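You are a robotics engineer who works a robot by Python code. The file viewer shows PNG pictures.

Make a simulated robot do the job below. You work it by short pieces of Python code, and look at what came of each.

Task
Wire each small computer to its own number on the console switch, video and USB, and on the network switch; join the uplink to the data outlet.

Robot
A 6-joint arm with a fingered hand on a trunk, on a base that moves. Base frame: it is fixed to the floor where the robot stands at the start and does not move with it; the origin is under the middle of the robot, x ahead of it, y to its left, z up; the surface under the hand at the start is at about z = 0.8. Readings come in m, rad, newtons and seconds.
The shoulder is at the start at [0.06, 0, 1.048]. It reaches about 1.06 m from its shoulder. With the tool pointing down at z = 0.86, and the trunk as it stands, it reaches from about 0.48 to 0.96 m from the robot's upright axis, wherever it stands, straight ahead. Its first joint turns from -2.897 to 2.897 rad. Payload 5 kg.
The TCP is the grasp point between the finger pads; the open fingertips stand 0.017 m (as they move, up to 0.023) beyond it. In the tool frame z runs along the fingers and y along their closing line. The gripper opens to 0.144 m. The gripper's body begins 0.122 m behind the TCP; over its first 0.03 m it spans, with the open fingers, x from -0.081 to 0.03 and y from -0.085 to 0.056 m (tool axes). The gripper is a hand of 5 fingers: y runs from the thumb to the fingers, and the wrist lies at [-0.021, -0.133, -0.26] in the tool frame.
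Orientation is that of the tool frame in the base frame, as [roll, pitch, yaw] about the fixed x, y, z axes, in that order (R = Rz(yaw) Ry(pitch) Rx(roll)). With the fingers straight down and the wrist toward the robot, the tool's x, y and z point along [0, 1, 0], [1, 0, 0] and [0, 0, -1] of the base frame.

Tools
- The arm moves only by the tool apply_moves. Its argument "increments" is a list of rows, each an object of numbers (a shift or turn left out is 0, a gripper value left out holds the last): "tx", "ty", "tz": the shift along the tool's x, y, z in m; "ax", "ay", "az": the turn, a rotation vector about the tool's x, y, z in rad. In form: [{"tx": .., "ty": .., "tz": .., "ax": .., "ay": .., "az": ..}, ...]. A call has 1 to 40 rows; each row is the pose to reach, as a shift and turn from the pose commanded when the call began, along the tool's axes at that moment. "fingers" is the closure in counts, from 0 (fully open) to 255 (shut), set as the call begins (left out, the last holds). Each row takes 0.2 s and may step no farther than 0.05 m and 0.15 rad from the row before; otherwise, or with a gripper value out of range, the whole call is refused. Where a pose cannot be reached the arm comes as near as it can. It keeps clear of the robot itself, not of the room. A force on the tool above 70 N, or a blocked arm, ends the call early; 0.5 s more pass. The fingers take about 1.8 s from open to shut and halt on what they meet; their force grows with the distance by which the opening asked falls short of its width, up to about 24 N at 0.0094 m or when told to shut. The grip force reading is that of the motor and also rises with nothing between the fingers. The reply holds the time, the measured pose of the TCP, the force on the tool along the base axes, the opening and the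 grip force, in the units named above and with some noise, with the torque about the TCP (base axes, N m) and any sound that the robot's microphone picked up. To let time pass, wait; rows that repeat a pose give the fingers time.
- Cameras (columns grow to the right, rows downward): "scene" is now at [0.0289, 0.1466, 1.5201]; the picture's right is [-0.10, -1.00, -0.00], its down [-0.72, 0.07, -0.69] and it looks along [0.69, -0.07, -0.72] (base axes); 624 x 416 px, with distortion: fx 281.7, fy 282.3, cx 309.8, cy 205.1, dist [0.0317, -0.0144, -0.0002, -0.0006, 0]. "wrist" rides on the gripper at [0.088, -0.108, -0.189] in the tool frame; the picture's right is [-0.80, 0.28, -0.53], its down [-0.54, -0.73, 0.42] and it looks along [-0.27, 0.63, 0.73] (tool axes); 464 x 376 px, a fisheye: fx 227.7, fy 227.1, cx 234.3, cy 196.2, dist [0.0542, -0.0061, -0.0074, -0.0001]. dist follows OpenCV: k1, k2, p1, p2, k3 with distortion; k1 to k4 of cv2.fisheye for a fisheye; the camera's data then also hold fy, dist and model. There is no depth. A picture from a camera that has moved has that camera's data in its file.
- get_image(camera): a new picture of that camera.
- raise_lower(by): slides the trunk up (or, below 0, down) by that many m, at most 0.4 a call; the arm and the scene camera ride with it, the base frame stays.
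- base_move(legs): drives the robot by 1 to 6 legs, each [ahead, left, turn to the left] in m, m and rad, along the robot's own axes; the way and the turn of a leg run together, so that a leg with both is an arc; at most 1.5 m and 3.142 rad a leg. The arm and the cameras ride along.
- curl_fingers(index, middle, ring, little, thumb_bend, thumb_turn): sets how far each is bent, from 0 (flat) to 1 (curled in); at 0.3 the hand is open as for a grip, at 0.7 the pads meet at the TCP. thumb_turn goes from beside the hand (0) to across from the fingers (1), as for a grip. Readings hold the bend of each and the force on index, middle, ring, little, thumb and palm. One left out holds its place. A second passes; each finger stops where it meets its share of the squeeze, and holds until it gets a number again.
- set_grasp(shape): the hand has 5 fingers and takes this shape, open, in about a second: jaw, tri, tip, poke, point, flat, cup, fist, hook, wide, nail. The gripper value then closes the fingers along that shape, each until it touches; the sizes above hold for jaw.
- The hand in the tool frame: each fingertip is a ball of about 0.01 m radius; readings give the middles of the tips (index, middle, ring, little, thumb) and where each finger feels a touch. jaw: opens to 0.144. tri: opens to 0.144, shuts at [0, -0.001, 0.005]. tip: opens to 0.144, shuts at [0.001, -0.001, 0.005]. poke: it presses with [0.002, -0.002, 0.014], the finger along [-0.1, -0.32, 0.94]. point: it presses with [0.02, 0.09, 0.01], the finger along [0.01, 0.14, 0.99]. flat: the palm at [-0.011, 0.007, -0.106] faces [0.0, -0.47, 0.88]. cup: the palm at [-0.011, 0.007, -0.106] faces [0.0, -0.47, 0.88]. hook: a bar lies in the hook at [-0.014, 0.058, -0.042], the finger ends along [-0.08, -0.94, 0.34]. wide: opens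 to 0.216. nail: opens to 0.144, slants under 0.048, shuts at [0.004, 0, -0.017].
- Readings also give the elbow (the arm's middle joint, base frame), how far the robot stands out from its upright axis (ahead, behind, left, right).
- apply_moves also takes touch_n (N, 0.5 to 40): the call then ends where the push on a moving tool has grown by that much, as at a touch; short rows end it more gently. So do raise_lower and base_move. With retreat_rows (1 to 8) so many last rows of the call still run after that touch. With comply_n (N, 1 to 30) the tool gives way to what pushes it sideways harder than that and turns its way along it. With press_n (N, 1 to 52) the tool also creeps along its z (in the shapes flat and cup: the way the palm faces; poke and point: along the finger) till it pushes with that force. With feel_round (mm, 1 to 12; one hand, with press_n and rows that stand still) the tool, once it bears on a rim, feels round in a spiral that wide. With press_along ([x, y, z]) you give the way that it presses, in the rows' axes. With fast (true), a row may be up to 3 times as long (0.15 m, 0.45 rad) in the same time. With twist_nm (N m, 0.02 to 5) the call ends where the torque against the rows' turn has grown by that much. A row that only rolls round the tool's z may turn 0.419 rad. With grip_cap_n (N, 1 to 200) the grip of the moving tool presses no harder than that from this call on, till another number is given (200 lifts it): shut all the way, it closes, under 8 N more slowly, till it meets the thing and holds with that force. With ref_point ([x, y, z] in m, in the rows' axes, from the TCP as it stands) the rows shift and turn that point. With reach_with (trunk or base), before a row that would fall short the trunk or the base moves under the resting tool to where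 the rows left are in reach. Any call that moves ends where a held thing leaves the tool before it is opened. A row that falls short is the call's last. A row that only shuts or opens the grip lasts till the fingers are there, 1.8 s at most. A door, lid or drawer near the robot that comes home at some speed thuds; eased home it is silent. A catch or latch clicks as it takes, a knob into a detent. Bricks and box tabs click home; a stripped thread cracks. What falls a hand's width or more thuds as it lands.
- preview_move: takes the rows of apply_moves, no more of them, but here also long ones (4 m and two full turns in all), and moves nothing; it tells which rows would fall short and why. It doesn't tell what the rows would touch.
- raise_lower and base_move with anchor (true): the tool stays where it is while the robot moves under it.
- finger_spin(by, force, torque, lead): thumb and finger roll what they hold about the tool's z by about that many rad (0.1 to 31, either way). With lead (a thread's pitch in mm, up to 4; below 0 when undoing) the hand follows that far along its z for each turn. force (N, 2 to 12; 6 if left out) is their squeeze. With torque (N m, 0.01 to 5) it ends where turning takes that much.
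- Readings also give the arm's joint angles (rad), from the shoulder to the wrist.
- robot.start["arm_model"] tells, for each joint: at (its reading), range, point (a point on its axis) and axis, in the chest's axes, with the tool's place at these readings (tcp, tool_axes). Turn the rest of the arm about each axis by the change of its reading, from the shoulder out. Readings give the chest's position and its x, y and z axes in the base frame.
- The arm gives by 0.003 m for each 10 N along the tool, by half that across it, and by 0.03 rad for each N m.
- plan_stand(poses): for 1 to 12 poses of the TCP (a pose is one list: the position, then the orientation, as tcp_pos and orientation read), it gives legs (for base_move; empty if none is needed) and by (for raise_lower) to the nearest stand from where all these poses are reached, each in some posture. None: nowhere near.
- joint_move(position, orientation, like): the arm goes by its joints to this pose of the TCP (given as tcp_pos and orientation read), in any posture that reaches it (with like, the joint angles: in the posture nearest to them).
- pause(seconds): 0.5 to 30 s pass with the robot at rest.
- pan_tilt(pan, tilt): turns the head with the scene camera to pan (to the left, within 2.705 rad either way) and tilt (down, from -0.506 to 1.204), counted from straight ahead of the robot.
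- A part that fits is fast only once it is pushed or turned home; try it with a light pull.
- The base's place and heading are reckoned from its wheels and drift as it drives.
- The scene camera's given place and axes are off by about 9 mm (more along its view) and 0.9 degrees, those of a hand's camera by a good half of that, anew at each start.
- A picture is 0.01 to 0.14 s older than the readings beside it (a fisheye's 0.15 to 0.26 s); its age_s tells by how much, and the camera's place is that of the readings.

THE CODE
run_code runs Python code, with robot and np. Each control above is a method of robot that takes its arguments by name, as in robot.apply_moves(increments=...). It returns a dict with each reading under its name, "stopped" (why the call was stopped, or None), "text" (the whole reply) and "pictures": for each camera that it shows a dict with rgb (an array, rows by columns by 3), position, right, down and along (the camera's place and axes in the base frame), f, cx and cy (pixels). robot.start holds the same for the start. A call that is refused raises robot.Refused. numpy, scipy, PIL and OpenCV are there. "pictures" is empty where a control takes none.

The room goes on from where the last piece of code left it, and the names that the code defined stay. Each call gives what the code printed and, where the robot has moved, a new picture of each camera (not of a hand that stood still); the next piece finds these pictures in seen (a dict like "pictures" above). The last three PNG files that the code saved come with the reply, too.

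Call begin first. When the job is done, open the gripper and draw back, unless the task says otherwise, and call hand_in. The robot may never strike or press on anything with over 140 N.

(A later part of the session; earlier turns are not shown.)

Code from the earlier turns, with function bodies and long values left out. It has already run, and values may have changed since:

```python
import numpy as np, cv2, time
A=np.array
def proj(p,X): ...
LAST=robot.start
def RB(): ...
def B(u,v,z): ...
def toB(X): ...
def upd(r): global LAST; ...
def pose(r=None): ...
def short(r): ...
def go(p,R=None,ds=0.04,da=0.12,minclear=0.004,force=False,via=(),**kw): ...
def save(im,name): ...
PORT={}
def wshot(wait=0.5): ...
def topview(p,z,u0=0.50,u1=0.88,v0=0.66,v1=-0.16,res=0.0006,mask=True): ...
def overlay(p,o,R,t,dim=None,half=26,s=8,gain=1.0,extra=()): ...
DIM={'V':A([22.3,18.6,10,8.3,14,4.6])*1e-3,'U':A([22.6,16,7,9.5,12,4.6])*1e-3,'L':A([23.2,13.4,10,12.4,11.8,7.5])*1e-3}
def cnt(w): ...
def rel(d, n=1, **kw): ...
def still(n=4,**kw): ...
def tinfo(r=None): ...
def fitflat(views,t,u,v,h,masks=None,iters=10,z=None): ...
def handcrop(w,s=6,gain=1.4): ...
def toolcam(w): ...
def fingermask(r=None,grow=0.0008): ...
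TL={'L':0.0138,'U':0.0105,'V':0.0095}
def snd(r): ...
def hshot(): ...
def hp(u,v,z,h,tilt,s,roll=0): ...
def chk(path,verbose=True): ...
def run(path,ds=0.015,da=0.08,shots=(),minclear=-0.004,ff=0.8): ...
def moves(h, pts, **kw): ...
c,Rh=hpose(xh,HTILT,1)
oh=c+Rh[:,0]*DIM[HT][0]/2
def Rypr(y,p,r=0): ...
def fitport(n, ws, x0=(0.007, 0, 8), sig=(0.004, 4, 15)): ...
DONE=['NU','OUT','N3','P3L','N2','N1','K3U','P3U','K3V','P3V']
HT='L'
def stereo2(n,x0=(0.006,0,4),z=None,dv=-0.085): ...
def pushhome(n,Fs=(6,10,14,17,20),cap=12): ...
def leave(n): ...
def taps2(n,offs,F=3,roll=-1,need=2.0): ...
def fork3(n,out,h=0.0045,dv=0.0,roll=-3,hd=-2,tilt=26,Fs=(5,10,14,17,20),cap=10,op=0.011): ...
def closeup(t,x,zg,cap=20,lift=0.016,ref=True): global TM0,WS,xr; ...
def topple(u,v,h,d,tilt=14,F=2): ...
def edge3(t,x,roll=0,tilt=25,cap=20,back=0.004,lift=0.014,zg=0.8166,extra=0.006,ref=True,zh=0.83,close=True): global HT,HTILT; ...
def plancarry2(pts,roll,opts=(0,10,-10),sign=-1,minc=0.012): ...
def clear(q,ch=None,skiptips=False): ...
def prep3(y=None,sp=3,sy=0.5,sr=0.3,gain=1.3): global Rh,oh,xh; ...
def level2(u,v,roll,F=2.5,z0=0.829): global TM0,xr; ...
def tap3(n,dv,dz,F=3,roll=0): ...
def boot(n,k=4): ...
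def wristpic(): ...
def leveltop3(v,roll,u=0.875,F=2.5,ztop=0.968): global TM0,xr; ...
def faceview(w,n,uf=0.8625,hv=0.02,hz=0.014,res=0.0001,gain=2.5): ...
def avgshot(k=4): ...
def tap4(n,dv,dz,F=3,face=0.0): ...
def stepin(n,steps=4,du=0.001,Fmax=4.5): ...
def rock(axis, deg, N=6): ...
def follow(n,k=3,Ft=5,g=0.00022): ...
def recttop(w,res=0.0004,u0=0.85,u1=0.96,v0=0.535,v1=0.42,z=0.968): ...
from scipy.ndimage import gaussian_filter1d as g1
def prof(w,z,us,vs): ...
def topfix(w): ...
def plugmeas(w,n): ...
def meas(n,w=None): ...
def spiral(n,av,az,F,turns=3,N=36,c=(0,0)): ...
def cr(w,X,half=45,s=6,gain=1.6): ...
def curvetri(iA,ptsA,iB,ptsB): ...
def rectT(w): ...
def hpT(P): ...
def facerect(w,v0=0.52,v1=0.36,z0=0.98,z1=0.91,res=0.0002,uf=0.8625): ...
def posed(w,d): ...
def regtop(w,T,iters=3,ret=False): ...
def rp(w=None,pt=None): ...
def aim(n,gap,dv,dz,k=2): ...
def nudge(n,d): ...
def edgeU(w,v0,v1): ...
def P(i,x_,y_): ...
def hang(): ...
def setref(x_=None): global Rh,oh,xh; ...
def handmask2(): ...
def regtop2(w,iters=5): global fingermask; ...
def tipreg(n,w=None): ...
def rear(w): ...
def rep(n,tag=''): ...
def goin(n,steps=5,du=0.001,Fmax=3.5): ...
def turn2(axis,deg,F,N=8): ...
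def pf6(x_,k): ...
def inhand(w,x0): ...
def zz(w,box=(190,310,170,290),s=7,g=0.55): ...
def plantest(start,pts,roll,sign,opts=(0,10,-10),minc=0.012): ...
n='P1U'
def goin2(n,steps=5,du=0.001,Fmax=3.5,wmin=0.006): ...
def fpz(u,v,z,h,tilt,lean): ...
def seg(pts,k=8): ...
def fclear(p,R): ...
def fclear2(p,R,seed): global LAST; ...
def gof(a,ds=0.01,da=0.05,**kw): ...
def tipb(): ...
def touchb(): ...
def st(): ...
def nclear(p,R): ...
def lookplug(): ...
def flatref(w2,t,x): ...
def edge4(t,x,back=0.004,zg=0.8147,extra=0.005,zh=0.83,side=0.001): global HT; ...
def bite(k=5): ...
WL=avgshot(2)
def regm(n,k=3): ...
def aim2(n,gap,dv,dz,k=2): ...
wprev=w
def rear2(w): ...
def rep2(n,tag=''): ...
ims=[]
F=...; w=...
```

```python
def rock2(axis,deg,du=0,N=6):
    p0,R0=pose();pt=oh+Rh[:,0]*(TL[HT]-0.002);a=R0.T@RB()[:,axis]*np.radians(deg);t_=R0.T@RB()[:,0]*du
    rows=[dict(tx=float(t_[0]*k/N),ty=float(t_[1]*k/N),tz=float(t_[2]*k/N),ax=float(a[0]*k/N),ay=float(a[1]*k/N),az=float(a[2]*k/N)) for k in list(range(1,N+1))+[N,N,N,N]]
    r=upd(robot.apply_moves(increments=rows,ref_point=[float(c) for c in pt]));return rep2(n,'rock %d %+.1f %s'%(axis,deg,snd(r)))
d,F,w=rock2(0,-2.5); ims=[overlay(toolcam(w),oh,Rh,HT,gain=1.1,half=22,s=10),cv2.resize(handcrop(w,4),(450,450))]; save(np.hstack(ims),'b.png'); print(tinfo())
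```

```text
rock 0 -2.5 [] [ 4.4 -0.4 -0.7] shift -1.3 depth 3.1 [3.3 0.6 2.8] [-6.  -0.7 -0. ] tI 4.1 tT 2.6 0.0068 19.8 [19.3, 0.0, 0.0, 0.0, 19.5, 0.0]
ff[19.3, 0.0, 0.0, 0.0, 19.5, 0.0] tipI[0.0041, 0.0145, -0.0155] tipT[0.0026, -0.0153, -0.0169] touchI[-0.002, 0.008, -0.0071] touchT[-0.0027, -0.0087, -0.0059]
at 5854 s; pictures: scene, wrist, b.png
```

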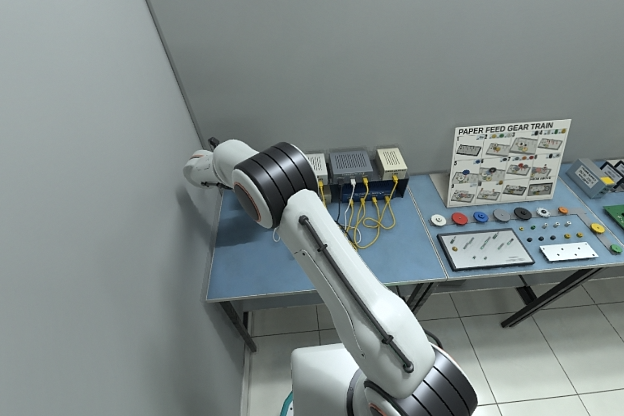

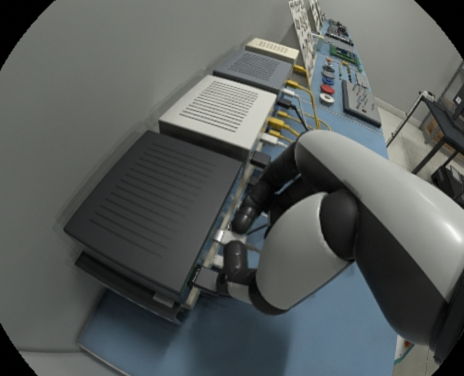

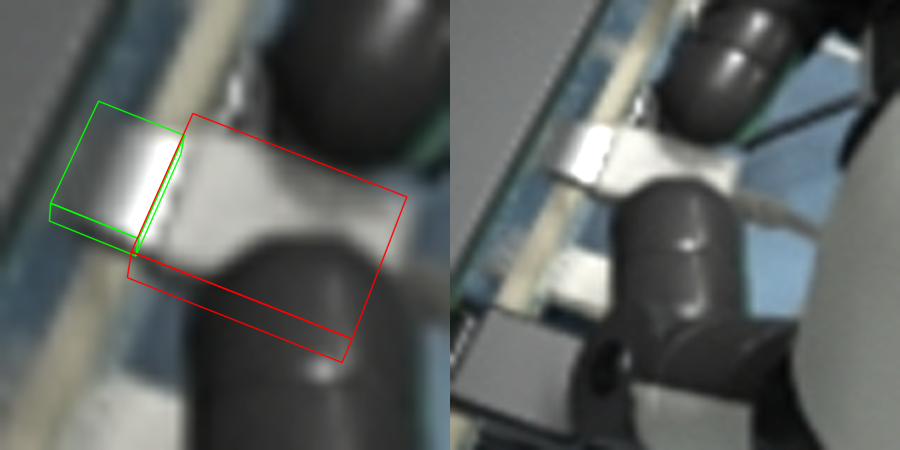

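```python
d,F,w=rock2(1,3); ims=[overlay(toolcam(w),oh,Rh,HT,gain=1.1,half=22,s=10)]
if LAST['width']>0.005 and -F[0]>4:
    d,F,w=rock2(2,2.5); ims.append(overlay(toolcam(w),oh,Rh,HT,gain=1.1,half=22,s=10))
save(np.hstack(ims),'b.png'); print(tinfo())
```

```text
rock 1 +3.0 [] [ 4.   0.2 -0.6] shift -0.4 depth 3.6 [3.4 3.3 2.6] [-5.4  1.2 -0.1] tI 4.1 tT 2.6 0.0068 20.0 [18.3, 0.0, 0.0, 0.0, 19.4, 0.1]
rock 2 +2.5 [] [4.4 0.1 0.2] shift 4.0 depth 8.4 [5.5 3.7 2.6] [-5.1 -0.1 -0.6] tI 4.1 tT 2.6 0.0068 20.1 [18.1, 0.0, 0.0, 0.0, 18.7, 0.0]
ff[18.1, 0.0, 0.0, 0.0, 18.7, 0.0] tipI[0.0041, 0.0145, -0.0155] tipT[0.0026, -0.0153, -0.0169] touchI[-0.0019, 0.0081, -0.0071] touchT[-0.0016, -0.0081, -0.006]
at 5860 s; pictures: scene, wrist, b.png
```

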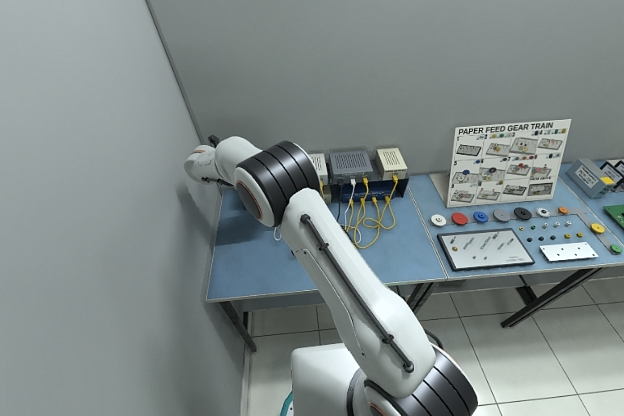

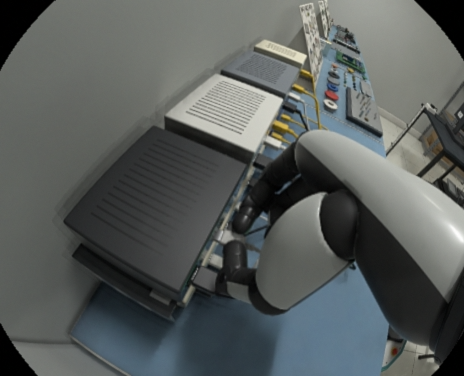

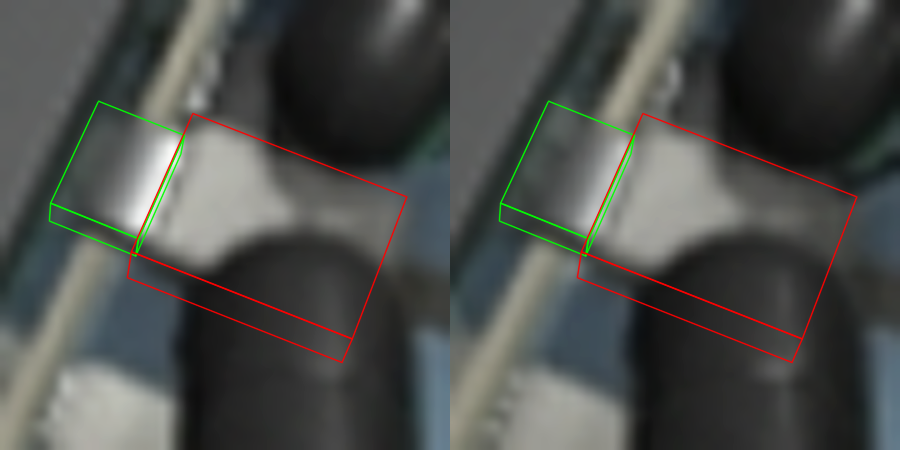

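```python
def front2(w,show=False):
    tc=toolcam(w);s=np.arange(-0.006,0.005,0.0001);P_=[]
    for y_ in (-0.004,-0.002,0,0.002,0.004):
        X=oh+np.outer(s,Rh[:,0])+Rh[:,1]*y_+Rh[:,2]*DIM[HT][2]/2;uv=proj(tc,X).astype(np.float32);P_.append(cv2.remap(w['rgb'].astype(np.float32).mean(2),uv[None,:,0],uv[None,:,1],cv2.INTER_CUBIC)[0])
    P_=g1(np.mean(P_,0),2);k=P_.argmax();g=np.gradient(P_);lo=max(0,k-25);j=lo+g[lo:k+1].argmax() if k>lo else k
    if show: print(P_[::5].round())
    return s[j]*1000
print([round(front2(k_,True),1) for k_ in (WL,wprev,w)])
def rep2(n,tag=''):
    w=avgshot(2);d,q=tipreg(n,w);F=toB(A(LAST.get('mean force',LAST['force'])));s=rear2(w);s2=front2(w)
    print(tag,np.round(d,1),'rear %.1f front %.1f -> depth %.1f %.1f'%(s,s2,d[0]+s,d[0]+s2),hang(),np.round(F,1),'tI %.1f tT %.1f'%(LAST['fingertips'][0][0]*1000,LAST['fingertips'][4][0]*1000),LAST['width'],LAST['finger_force'],LAST['finger forces']);return d,F,w
d,F,w=rock2(1,-2,du=0.0006); ims=[overlay(toolcam(w),oh,Rh,HT,gain=1.1,half=22,s=10)]
if LAST['width']>0.005 and -F[0]<8:
    d,F,w=rock2(0,-2,du=0.0004); ims.append(overlay(toolcam(w),oh,Rh,HT,gain=1.1,half=22,s=10))
save(np.hstack(ims),'b.png'); print(tinfo())
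```

```text
[186. 187. 189. 190. 192. 192. 190. 184. 176. 176. 190. 214. 233. 238. 227. 209. 189. 171. 156. 145. 136. 128.]
[159. 158. 158. 158. 158. 159. 160. 159. 154. 147. 146. 161. 185. 206. 214. 208. 192. 172. 153. 136. 121. 108.]
[149. 149. 150. 151. 152. 152. 149. 141. 131. 126. 134. 152. 166. 166. 155. 138. 122. 108.  98.  89.  81.  75.]
[np.float64(-0.7), np.float64(-0.1), np.float64(-0.6)]
rock 1 -2.0 [] [4.8 0.  0.2] rear -0.8 front -0.7 -> depth 4.0 4.1 [5.5 1.5 2.7] [-3.3  1.1 -0.4] tI 4.1 tT 2.6 0.0069 20.1 [17.9, 0.0, 0.0, 0.1, 18.5, 0.1]
rock 0 -2.0 [] [ 5.3 -0.3  0.2] rear -1.2 front -0.9 -> depth 4.1 4.4 [5.6 1.8 0.8] [-6.  -0.6 -0.7] tI 4.1 tT 2.6 0.0073 19.5 [18.7, 0.0, 0.0, 0.0, 18.6, 0.0]
ff[18.7, 0.0, 0.0, 0.0, 18.6, 0.0] tipI[0.0041, 0.0145, -0.0155] tipT[0.0026, -0.0153, -0.0169] touchI[-0.0026, 0.008, -0.0068] touchT[-0.003, -0.0077, -0.0075]
at 5866 s; pictures: scene, wrist, b.png
```

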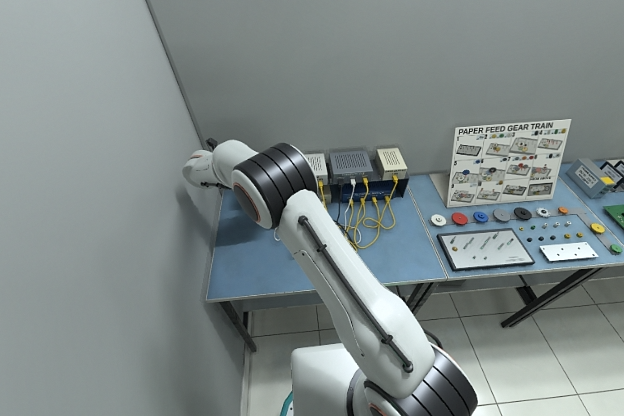

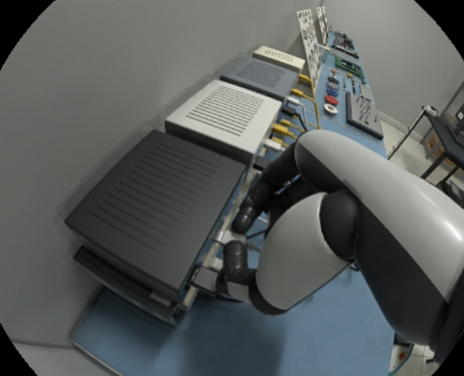

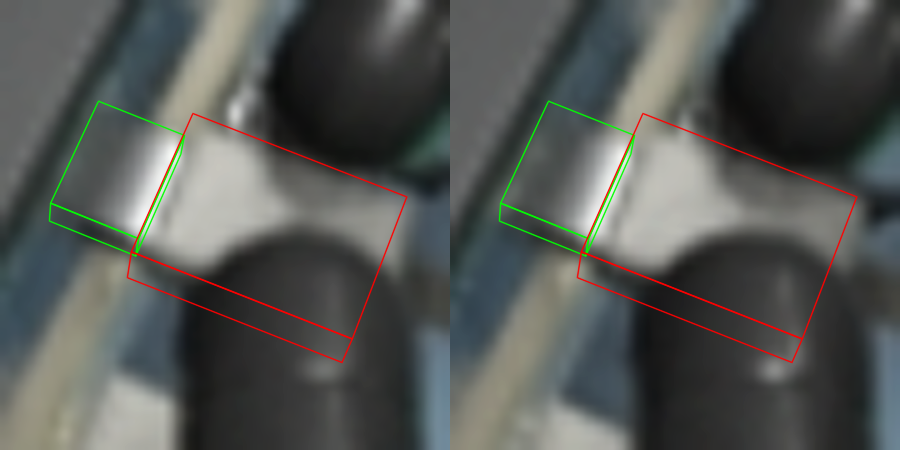

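```python
d,F,w=rock2(2,-2,du=0.0005); ims=[overlay(toolcam(w),oh,Rh,HT,gain=1.1,half=22,s=10)]
if LAST['width']>0.005 and -F[0]<7.5:
    d,F,w=rock2(0,2,du=0.0005); ims.append(overlay(toolcam(w),oh,Rh,HT,gain=1.1,half=22,s=10))
save(np.hstack(ims),'b.png'); print(tinfo())
```

```text
rock 2 -2.0 [] [ 5.4 -0.4 -0.1] rear -0.9 front -0.9 -> depth 4.5 4.5 [3.4 1.8 0.7] [-6.1 -1.3 -0.7] tI 4.1 tT 2.6 0.0072 19.8 [19.4, 0.0, 0.1, 0.0, 18.7, 0.0]
rock 0 +2.0 [] [ 5.6 -0.4 -0.3] rear -1.2 front -1.0 -> depth 4.4 4.6 [3.4 1.9 2.2] [-5.9 -0.8 -0.3] tI 4.1 tT 2.6 0.007 19.8 [19.6, 0.0, 0.1, 0.1, 18.3, 0.0]
ff[19.6, 0.0, 0.1, 0.1, 18.3, 0.0] tipI[0.0041, 0.0145, -0.0155] tipT[0.0026, -0.0153, -0.0169] touchI[-0.0014, 0.0079, -0.0071] touchT[-0.0039, -0.0078, -0.0062]
at 5872 s; pictures: scene, wrist, b.png
```

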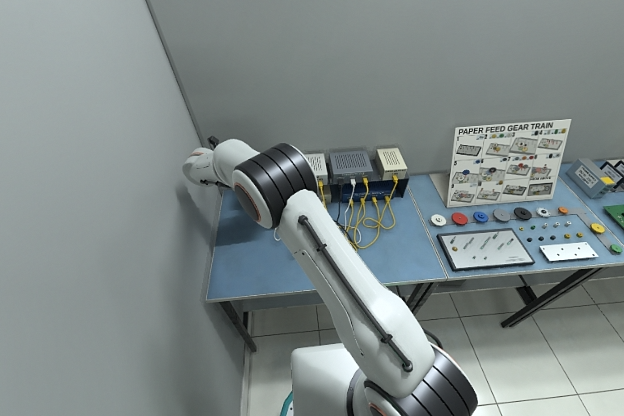

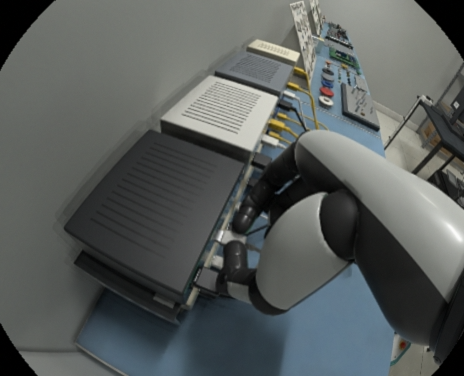

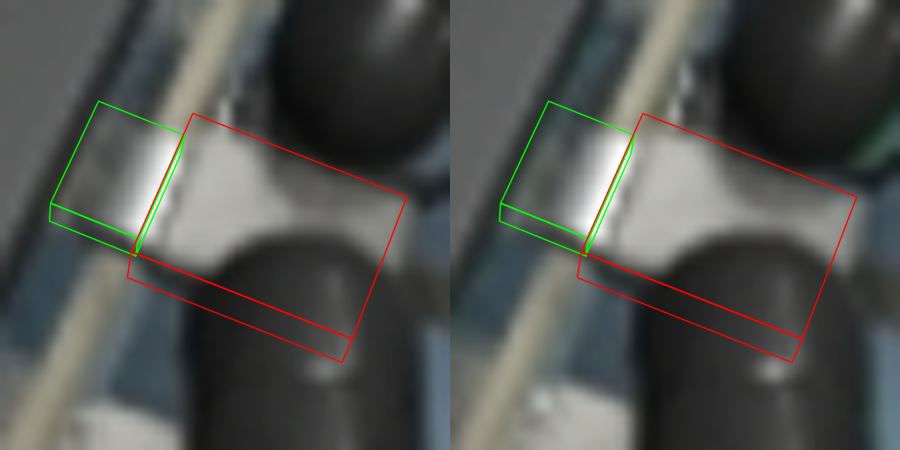

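```python
for k in range(4):
    r=rel([-0.0007,0,0],n=2);r=still(4);d,F,w=rep2(n)
    if -F[0]<2.2: break
r=moves(0,[(0,0,0),(0,0,0.0004),(0,-0.0003,0.0008),(0,-0.0005,0.0015),(0,-0.0005,0.0025),(0,-0.0005,0.003)],fingers=cnt(0.015),grip_cap_n=200); print(short(r),tinfo(),snd(r))
w1=wshot(0.3)
rel([-0.001,0,0.004],n=2); print(short(LAST)); rel([-0.002,0,0.006],n=2); rel([-0.022,0,0.002],n=4); w2=wshot(0.3)
xp,c,im=fitport(n,[w2],x0=(0.006,0,3)); save(np.hstack([cv2.resize(handcrop(w1,4),(488,488)),im]),'b.png')
```

```text
[ 5.6 -0.3 -0.3] rear -1.2 front -1.0 -> depth 4.4 4.6 [3.4 1.9 2.2] [-6.  -1.5 -0.1] tI 4.1 tT 2.6 0.007 19.4 [19.6, 0.1, 0.0, 0.0, 18.3, 0.0]
 [ 5.6 -0.5 -0.2] rear -0.9 front -0.9 -> depth 4.7 4.7 [3.6 1.8 2.2] [-2.6  0.5 -1. ] tI 4.1 tT 2.6 0.0069 20.5 [18.5, 0.1, 0.0, 0.0, 18.9, 0.0]
 [ 5.6 -0.5 -0.2] rear -0.9 front -0.9 -> depth 4.7 4.7 [3.6 1.8 2.2] [-2.7  0.3 -0.6] tI 4.1 tT 2.6 0.0069 19.6 [18.5, 0.0, 0.0, 0.0, 18.9, 0.1]
 [ 5.4 -0.3  0.4] rear -1.0 front -0.8 -> depth 4.4 4.6 [3.4 1.8 2.2] [-0.6  0.7 -1.6] tI 4.2 tT 2.6 0.0069 20.0 [18.0, 0.1, 0.0, 0.0, 18.6, 0.0]
B[0.8452 0.4362 0.9302] F[ 0.3  0.3 -0.5] w0.0167 ff0.0 st=None  ff[0.1, 0.0, 0.0, 0.0, 0.0, 0.1] tipI[0.0041, 0.0188, -0.0163] tipT[0.0031, -0.0191, -0.0182] touchINone touchTNone []
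B[0.845  0.4361 0.9326] F[ 0.2 -0.1  0.2] w0.0167 ff0.0 st=None 
out 6.1 yaw 7.9 pitch 7.2 [0.1 0.6 1.2] centre [0.8454 0.4347 0.9295]
at 5889 s; pictures: scene, wrist, b.png
```

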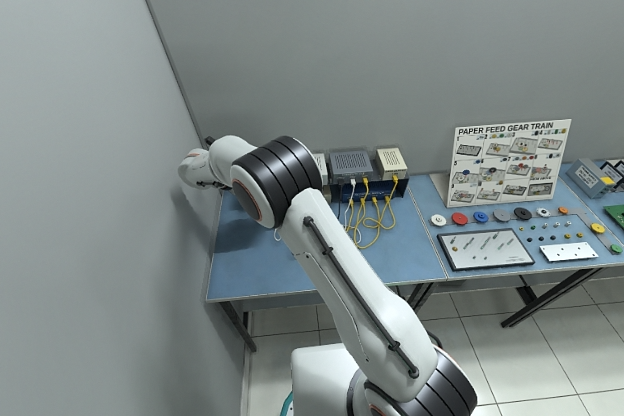

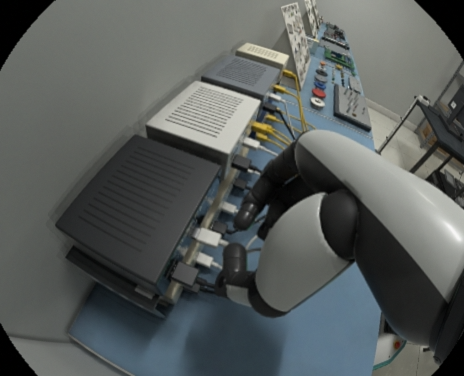

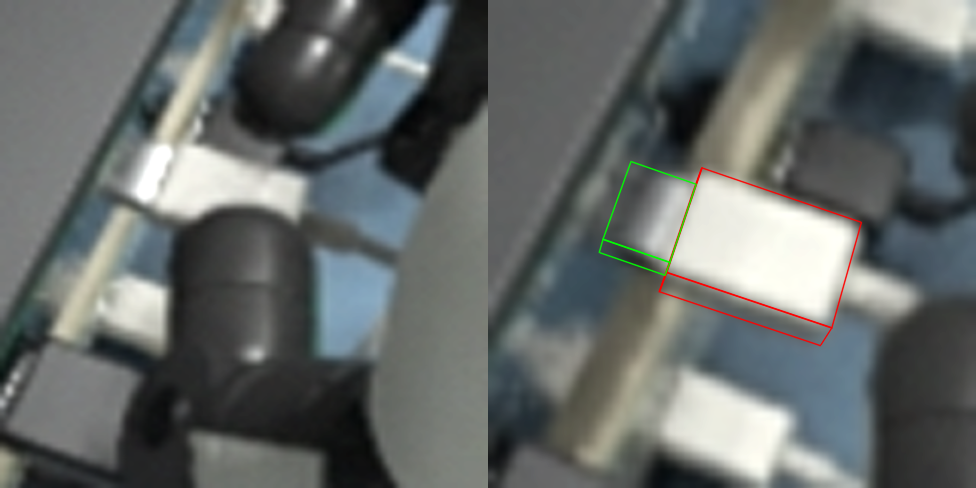

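```python
xp,c,im,ws=stereo2(n,x0=(0.006,4,4)); save(im,'b.png')
R_=Rypr(xp[1],xp[2]); print('boot offset',np.round(toB(-R_[:,0]*(xp[0]+0.0015+0.0226+0.009))*1000,1))
```

```text
out 6.9 yaw 1.8 pitch -5.6 [0.1 0.2 0.6] centre [0.8444 0.4367 0.9338]
out 7.0 yaw 1.8 pitch -5.9 [0.1 0.2 0.6] centre [0.8444 0.4367 0.9339]
boot offset [-39.8  -1.2   3.9]
at 5893 s; pictures: scene, wrist, b.png
```

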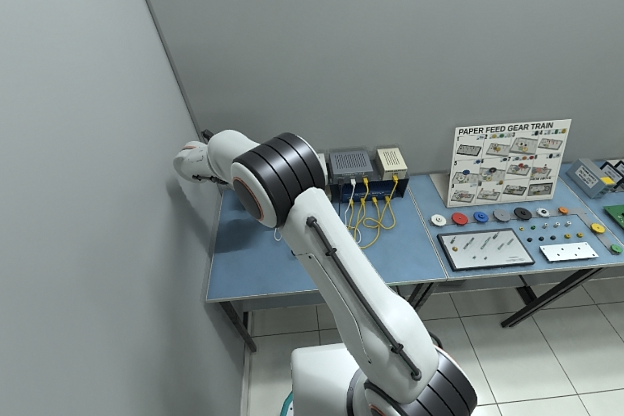

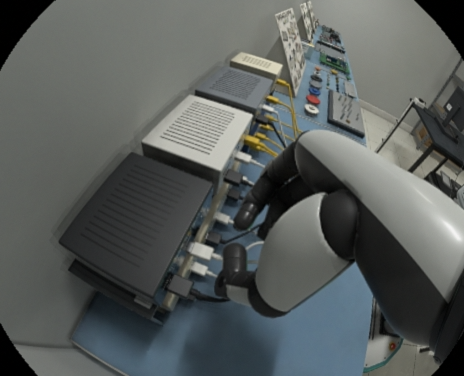

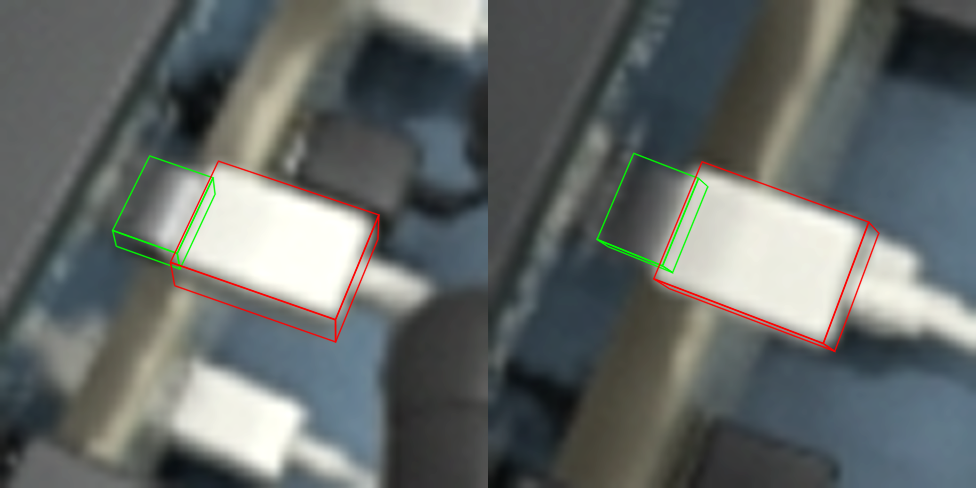

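```python
got,im=fork3(n,0.0068,h=0.008,dv=-0.0005,roll=7,hd=1,Fs=(4,7)); save(im,'a.png')
if not got and LAST['finger forces'][0]>2: print(np.round(boot(n)*1000,1))
```

```text
at [-0.4 -0.9  7.6] B[0.8235 0.4385 0.9228] F[ 0.5  0.1 -0.4] w0.0105 ff0.1 st=None 
boot B[0.823  0.4385 0.9229] F[-2.5 -0.6  1.1] w0.0000 ff10.0 st=None  ff[8.0, 0.0, 0.0, 0.1, 7.6, 0.0] tipI[0.0063, 0.0087, -0.0151] tipT[0.003, -0.011, -0.0175] touchI[0.0047, 0.0027, -0.0069] touchT[0.0036, -0.0045, -0.0073]
4 ball-rear -20.9 dv -0.9 dz 7.8 [-3.  -0.3  0. ] ff[8.2, 0.1, 0.0, 0.0, 8.0, 0.1] tipI[0.0063, 0.0087, -0.0151] tipT[0.003, -0.011, -0.0175] touchI[0.0045, 0.0015, -0.0072] touchT[0.0035, -0.0045, -0.0066] []
7 ball-rear -19.6 dv -1.3 dz 7.0 [-5.6  0.   0.1] ff[8.8, 0.1, 0.0, 0.1, 9.2, 0.0] tipI[0.0053, 0.0097, -0.0149] tipT[0.0018, -0.0113, -0.0176] touchI[0.0028, 0.0025, -0.0076] touchT[0.0024, -0.0034, -0.0068] []
[-37.4   0.9  -1.7]
at 5906 s; pictures: scene, wrist, a.png
```

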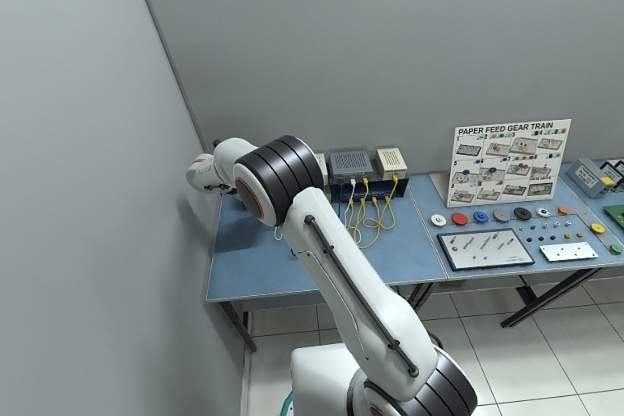

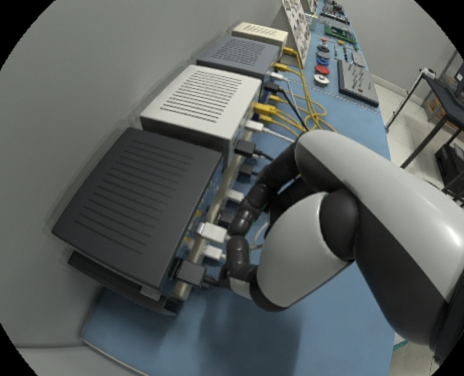

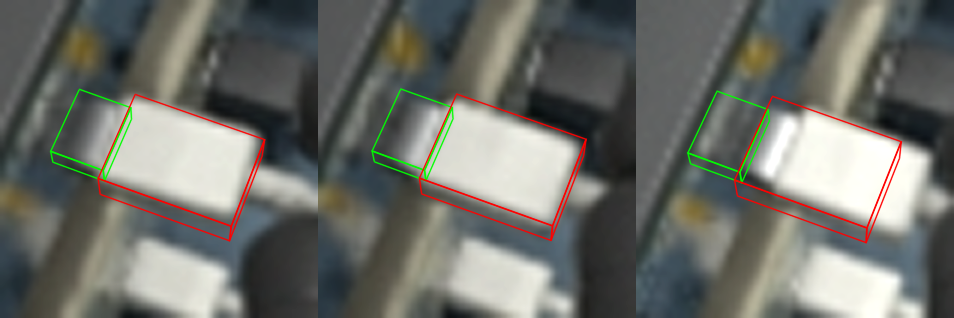

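```python
r=rel([0,-0.0003,0.0014],n=2); still(2); print(np.round(boot(n)*1000,1))
got,im=pushhome(n,Fs=(9,12,15),cap=10); save(im,'a.png'); print(got,np.round(boot(n)*1000,1) if LAST['finger forces'][0]>2 else None)
```

```text
[-37.9   0.5   0.6]
9 ball-rear -17.5 dv -2.7 dz 7.9 [-6.9 -0.1 -0. ] ff[11.9, 0.0, 0.0, 0.0, 10.0, 0.0] tipI[0.0055, 0.0083, -0.0151] tipT[0.0028, -0.0107, -0.0181] touchI[0.0038, 0.0028, -0.0065] touchT[0.0003, -0.0048, -0.0075] []
12 ball-rear -17.0 dv -3.0 dz 8.4 [-10.6  -0.    0.3] ff[13.2, 0.0, 0.0, 0.1, 10.5, 0.1] tipI[0.0055, 0.0083, -0.0151] tipT[0.0028, -0.0107, -0.0181] touchI[0.0042, 0.0026, -0.0046] touchT[0.0003, -0.0042, -0.0071] []
15 ball-rear -14.1 dv -3.1 dz 9.4 [-12.1  -0.3   0.1] ff[16.3, 0.0, 0.0, 0.1, 10.1, 0.0] tipI[0.0055, 0.0083, -0.0151] tipT[0.0035, -0.0124, -0.0187] touchI[0.0046, 0.0026, -0.0059] touchT[0.0014, -0.0045, -0.0077] []
False [-32.7  -1.3  -0.2]
at 5915 s; pictures: scene, wrist, a.png
```

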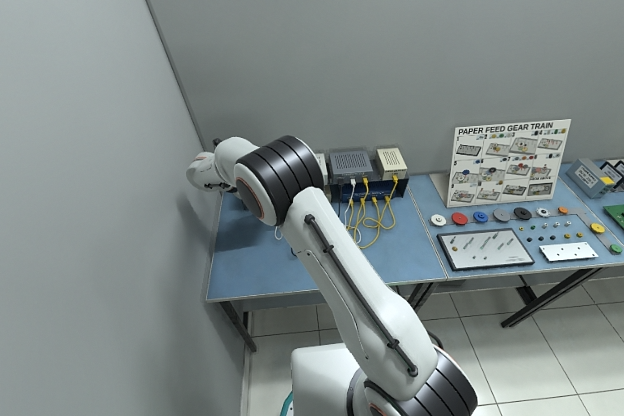

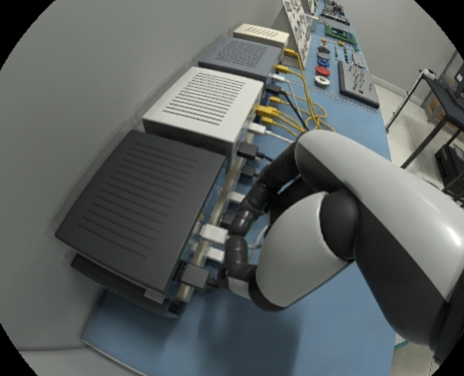

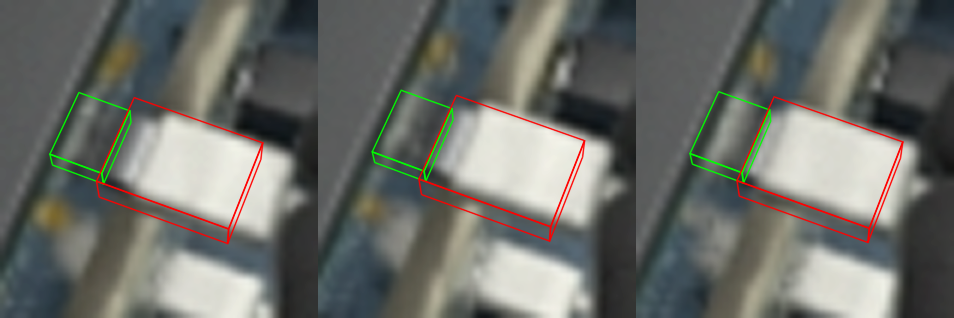

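```python
got,im=pushhome(n,Fs=(15,17),cap=10); print(got)
if got: im=np.hstack([im,cv2.resize(leave(n),(im.shape[0],)*2)]); DONE.append(n)
save(im,'a.png')
```

```text
15 ball-rear -11.8 dv -1.5 dz 9.4 [-11.7  -0.4   0.2] ff[18.0, 0.0, 0.0, 0.0, 10.2, 0.0] tipI[0.0055, 0.0083, -0.0151] tipT[0.0035, -0.0124, -0.0187] touchI[0.0057, 0.0036, -0.0055] touchT[0.0011, -0.0038, -0.0073] ['heard: snap']
True
ball-rear -11.8 []
out 1.1 yaw 1.7 pitch 0.0 [0.2 0.5 1.3] centre [0.8501 0.4369 0.9319]
at 5923 s; pictures: scene, wrist, a.png
```

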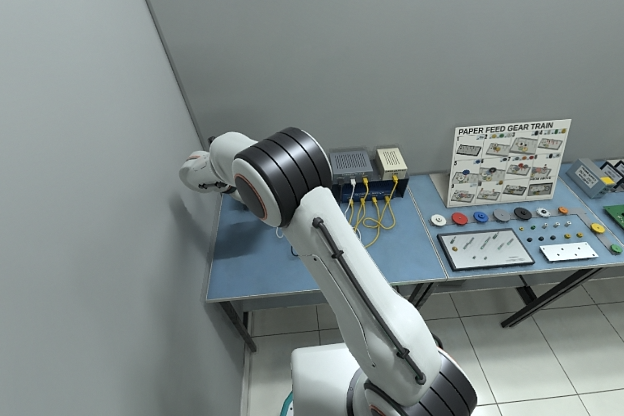

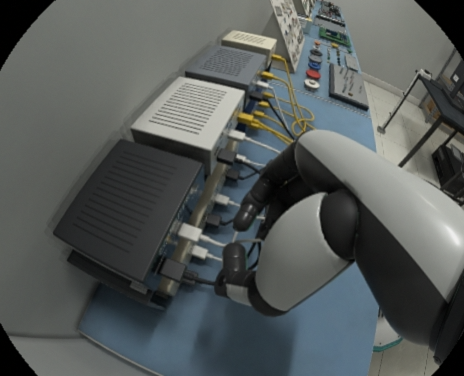

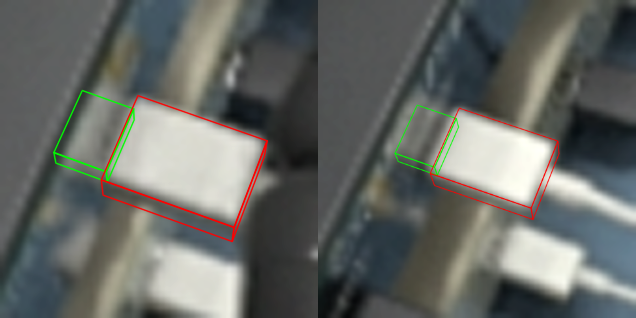

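```python
n='P1L'; print(toB(PORT['P1L']),toB(PORT['N1']),toB(PORT['P2L']),toB(PORT['N2']))
rel([-0.03,0,0.04],n=3); go(*hp(0.72,0.40,1.0,0,25,1,5))
path=plancarry2([(0.68,0.36,1.0,30),(0.68,0.34,1.0,60),(0.68,0.30,1.0,85),(0.68,0.20,0.98,115),(0.70,0.12,0.96,140)],0,sign=-1)
if path and chk(path): run(path,ds=0.02,da=0.1,ff=-1)
w=avgshot(3); go(*hp(0.70,0.0,0.98,150,20,1,0)); w2=avgshot(3); h=hshot()
save(np.hstack([topview(k_,0.803,0.58,0.88,0.50,0.0,res=0.00055) for k_ in (w,w2)]),'a.png')
save(topview(h,0.803,0.58,0.88,0.50,0.0,res=0.00055),'b.png')
```

```text
[0.8625 0.3922 0.9317] [0.8625 0.1042 0.8196] [0.8625 0.2271 0.9318] [0.8625 0.0582 0.8195]
plan 1.21 [ 0.42  0.7   0.    1.64 -1.93 -1.38  1.92]
True [ 0.42  0.7   0.    1.64 -1.93 -1.38  1.92] (0.06359862838323657, 'rack', 3) 0.41 every row is in reach

0 B[0.682  0.3609 0.9813] F[-0.7  0.   0. ] w0.0137 ff0.1 st=None  0.0 []
1 B[0.6831 0.3445 0.9826] F[-0.3 -0.2  0.7] w0.0137 ff0.0 st=None  0.1 []
2 B[0.6814 0.3042 0.9836] F[-1.3  1.1  0.2] w0.0137 ff0.1 st=None  0.1 []
3 B[0.6811 0.2021 0.9641] F[0.1 1.3 0. ] w0.0137 ff0.0 st=None  0.0 []
4 B[0.6973 0.1238 0.9423] F[0.6 0.3 0.2] w0.0137 ff0.1 st=None  0.1 []
at 5939 s; pictures: scene, wrist, a.png, b.png
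```

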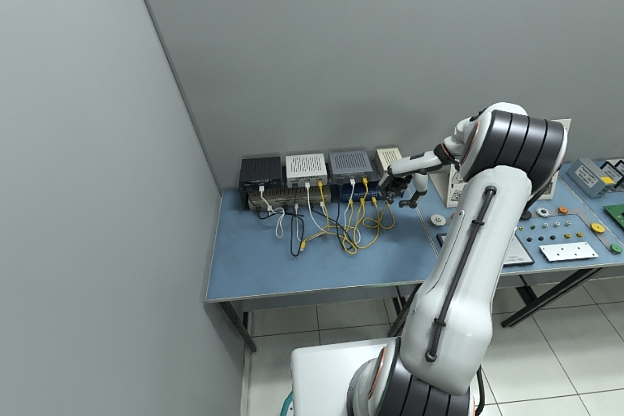

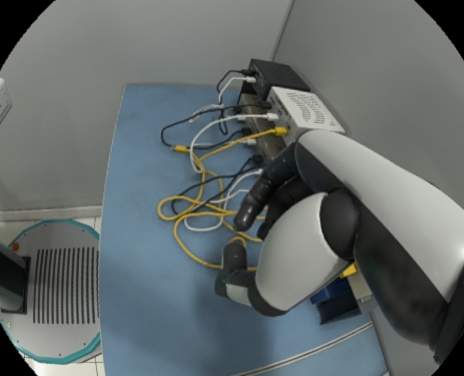

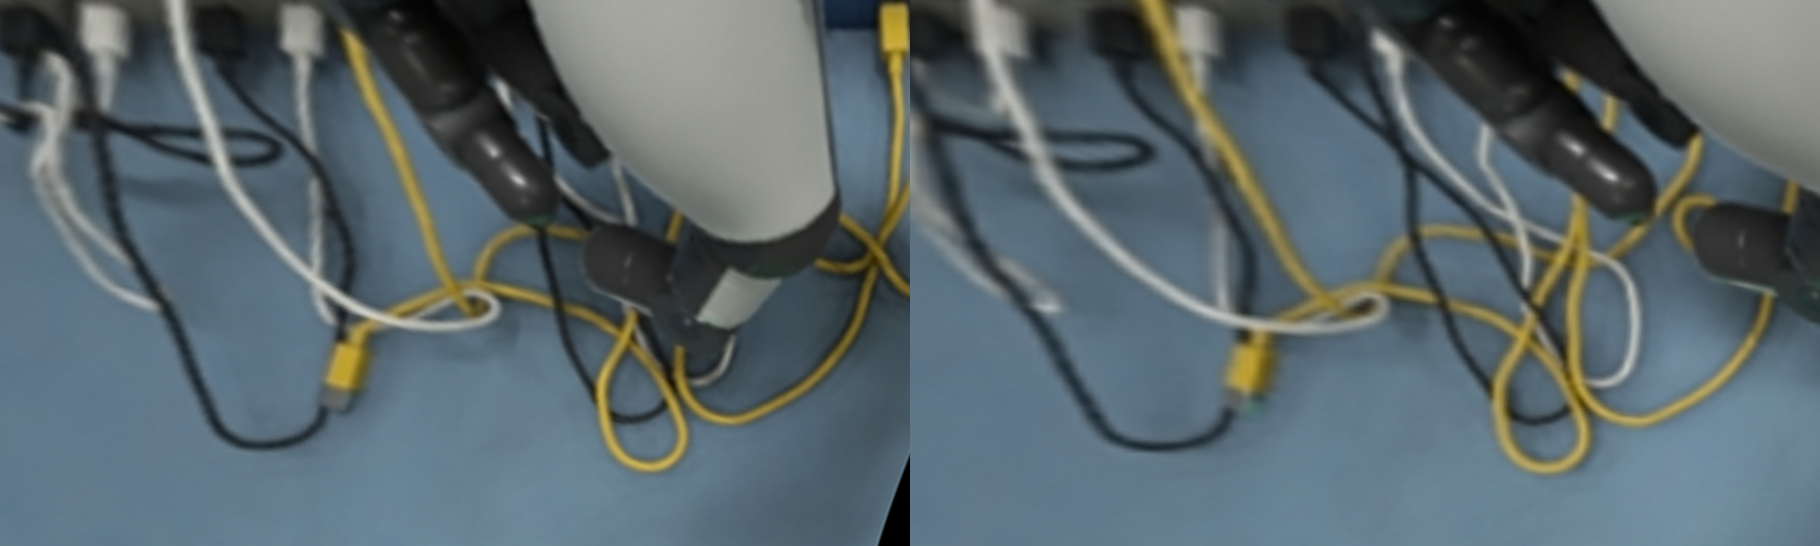

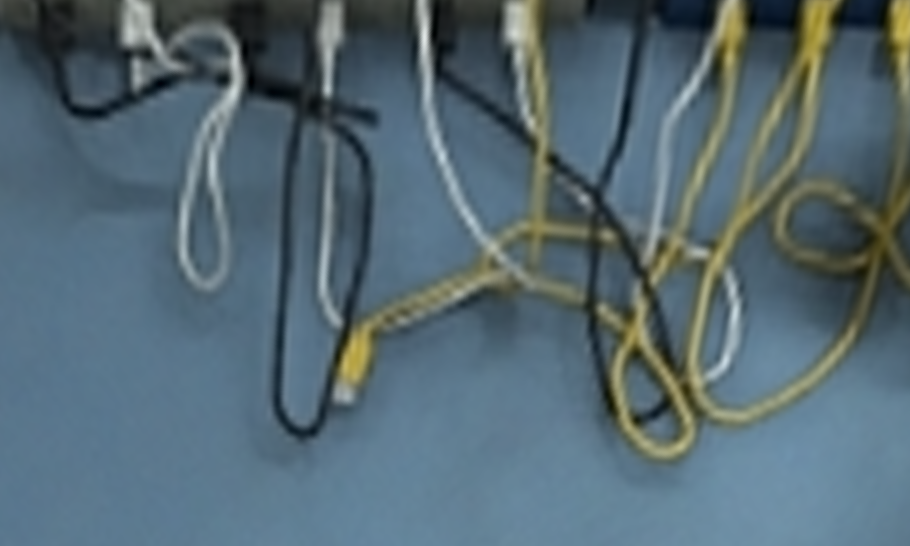

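```python
V=[]
go(*hp(0.66,0.18,0.95,150,25,1,0)); go(*hp(0.70,0.20,0.915,120,20,1,0),fingers=cnt(0.03),grip_cap_n=200); V.append(avgshot(2))
go(*hp(0.74,0.27,0.93,150,20,1,0)); V.append(avgshot(2))
go(*hp(0.72,0.31,0.925,175,22,1,0)); V.append(avgshot(2))
go(*hp(0.64,0.25,0.92,140,20,1,0)); go(*hp(0.64,0.22,0.90,95,25,1,0)); V.append(avgshot(2))
ims=[]
for k_ in V:
    c=proj(k_,B(0.69,0.29,0.81)[None])[0];print(c);c=np.clip(c,[60,60],[464-60,376-60]).astype(int)
    ims.append(cv2.resize((k_['rgb'][c[1]-60:c[1]+60,c[0]-60:c[0]+60]*1.3).clip(0,255).astype(np.uint8),None,fx=6,fy=6,interpolation=cv2.INTER_CUBIC))
save(np.vstack([np.hstack(ims[:2]),np.hstack(ims[2:])]),'a.png')
```

```text
[170.8582 225.8453]
[180.8976 264.1437]
[194.0196 281.036 ]
[195.2959 218.645 ]
at 5952 s; pictures: scene, wrist, a.png
```

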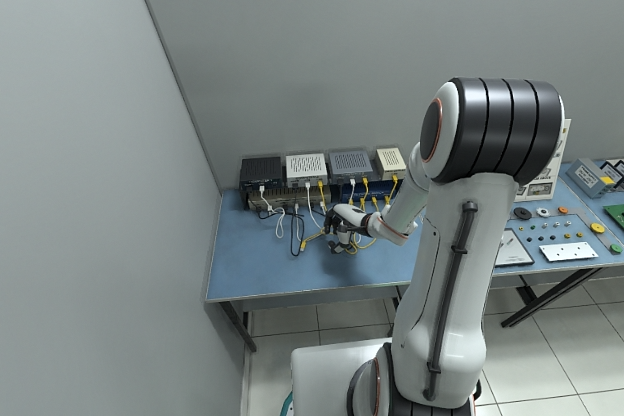

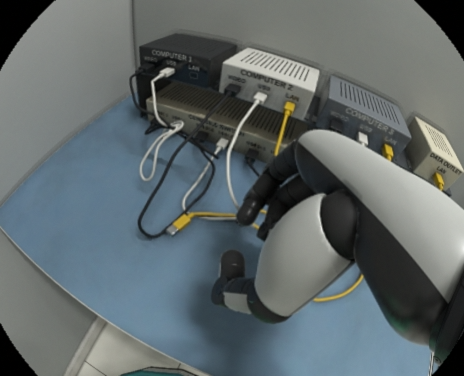

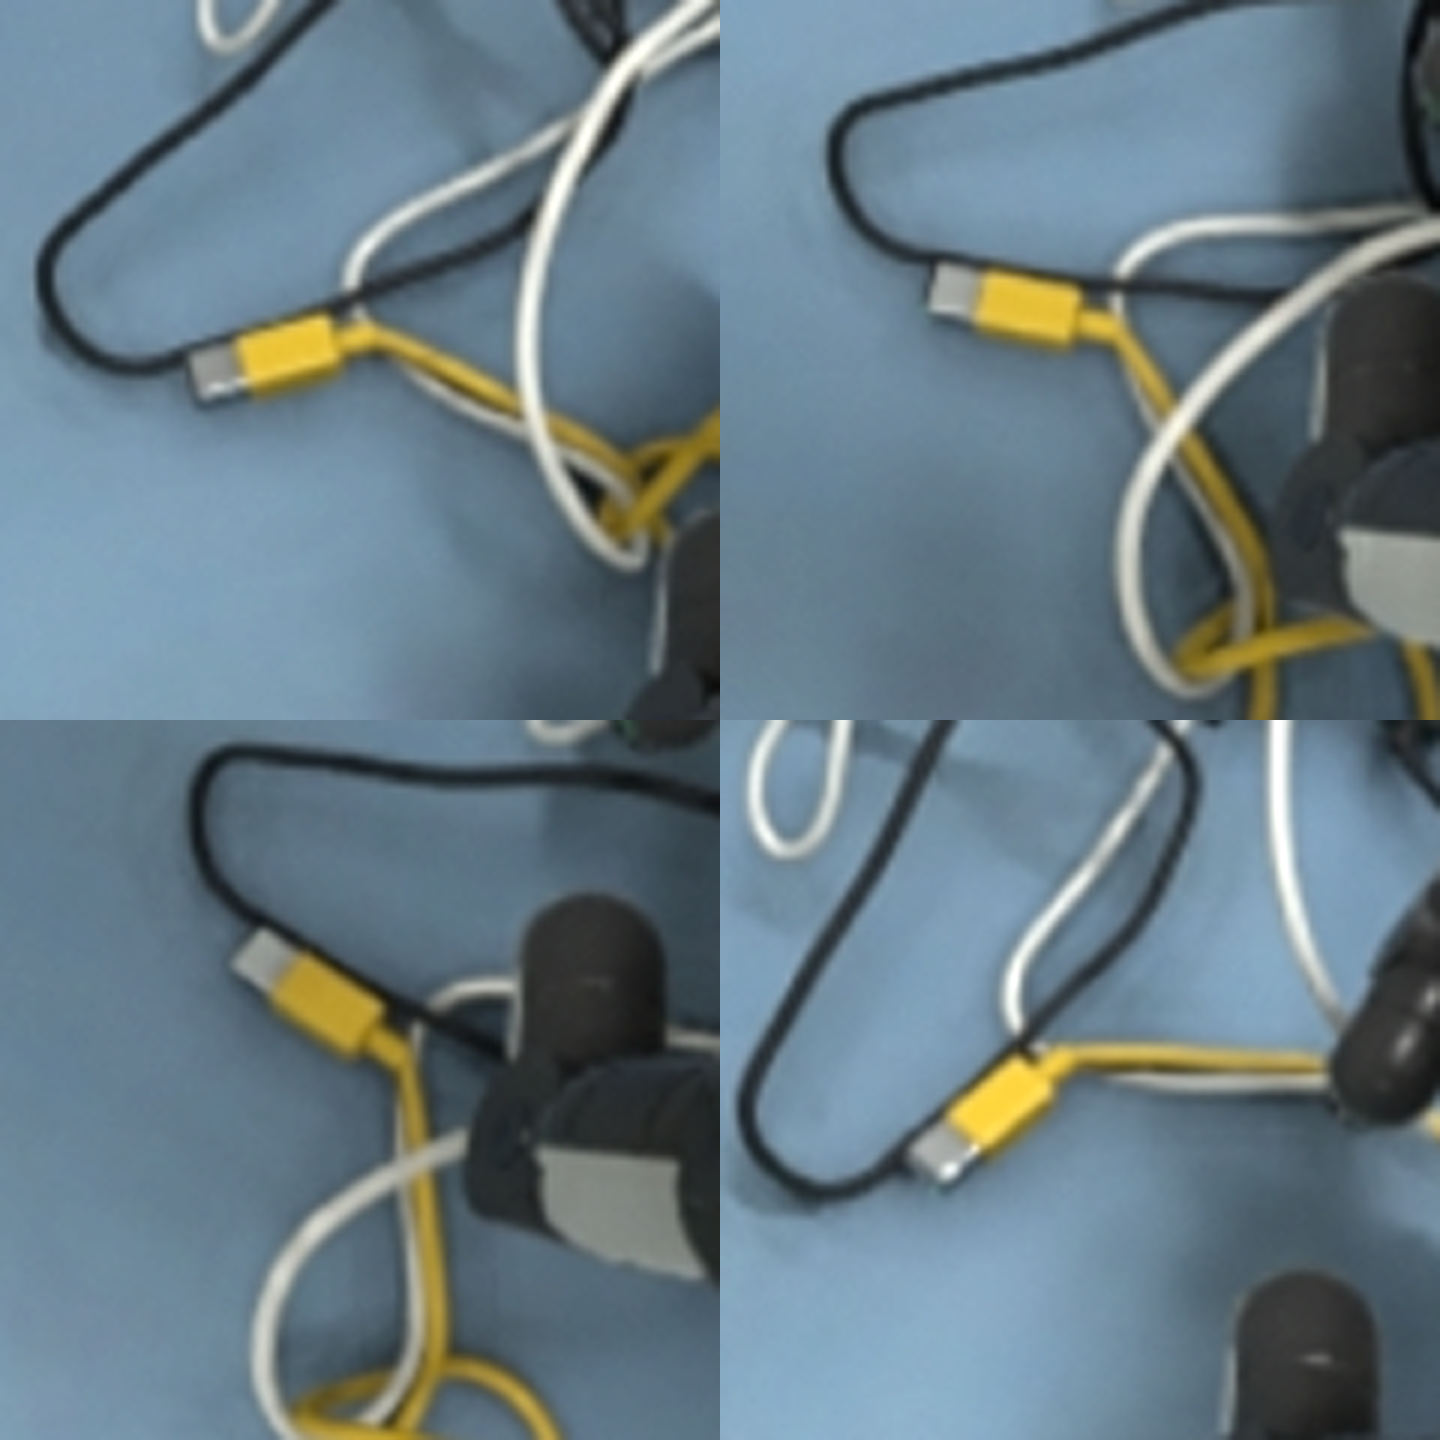

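```python
t='L';HT='L'
x,(o3,R3)=fitflat(V,'L',0.68,0.308,165,masks=[fingermask()]*4); print(x)
ims=[overlay(k_,o3,R3,'L',gain=1.2,half=24,s=8) for k_ in V]
HTILT=14
go(*hp(0.64,0.27,0.90,130,18,1,0)); r=go(*hp(0.655,0.312,0.87,x[2],14,1,0),ds=0.015,fingers=cnt(0.021),grip_cap_n=200); print(short(r))
r=go(*hp(x[0]-0.002,x[1],0.84,x[2],14,1,0),ds=0.006); r=still(3); print(short(r),r['mean force'])
w=wshot(0.3); save(np.hstack(ims),'a.png'); save(overlay(w,o3,R3,'L',gain=1.3,half=60,s=6),'b.png')
```

```text
[  0.6777   0.3057 161.7372]
B[0.6551 0.3109 0.8532] F[-0.6 -0.5 -0.1] w0.0189 ff0.1 st=None 
B[0.6757 0.3075 0.8226] F[-0.6  0.2  0.4] w0.0189 ff0.0 st=None  [-0.36, 0.3, 0.17]
at 5959 s; pictures: scene, wrist, a.png, b.png
```

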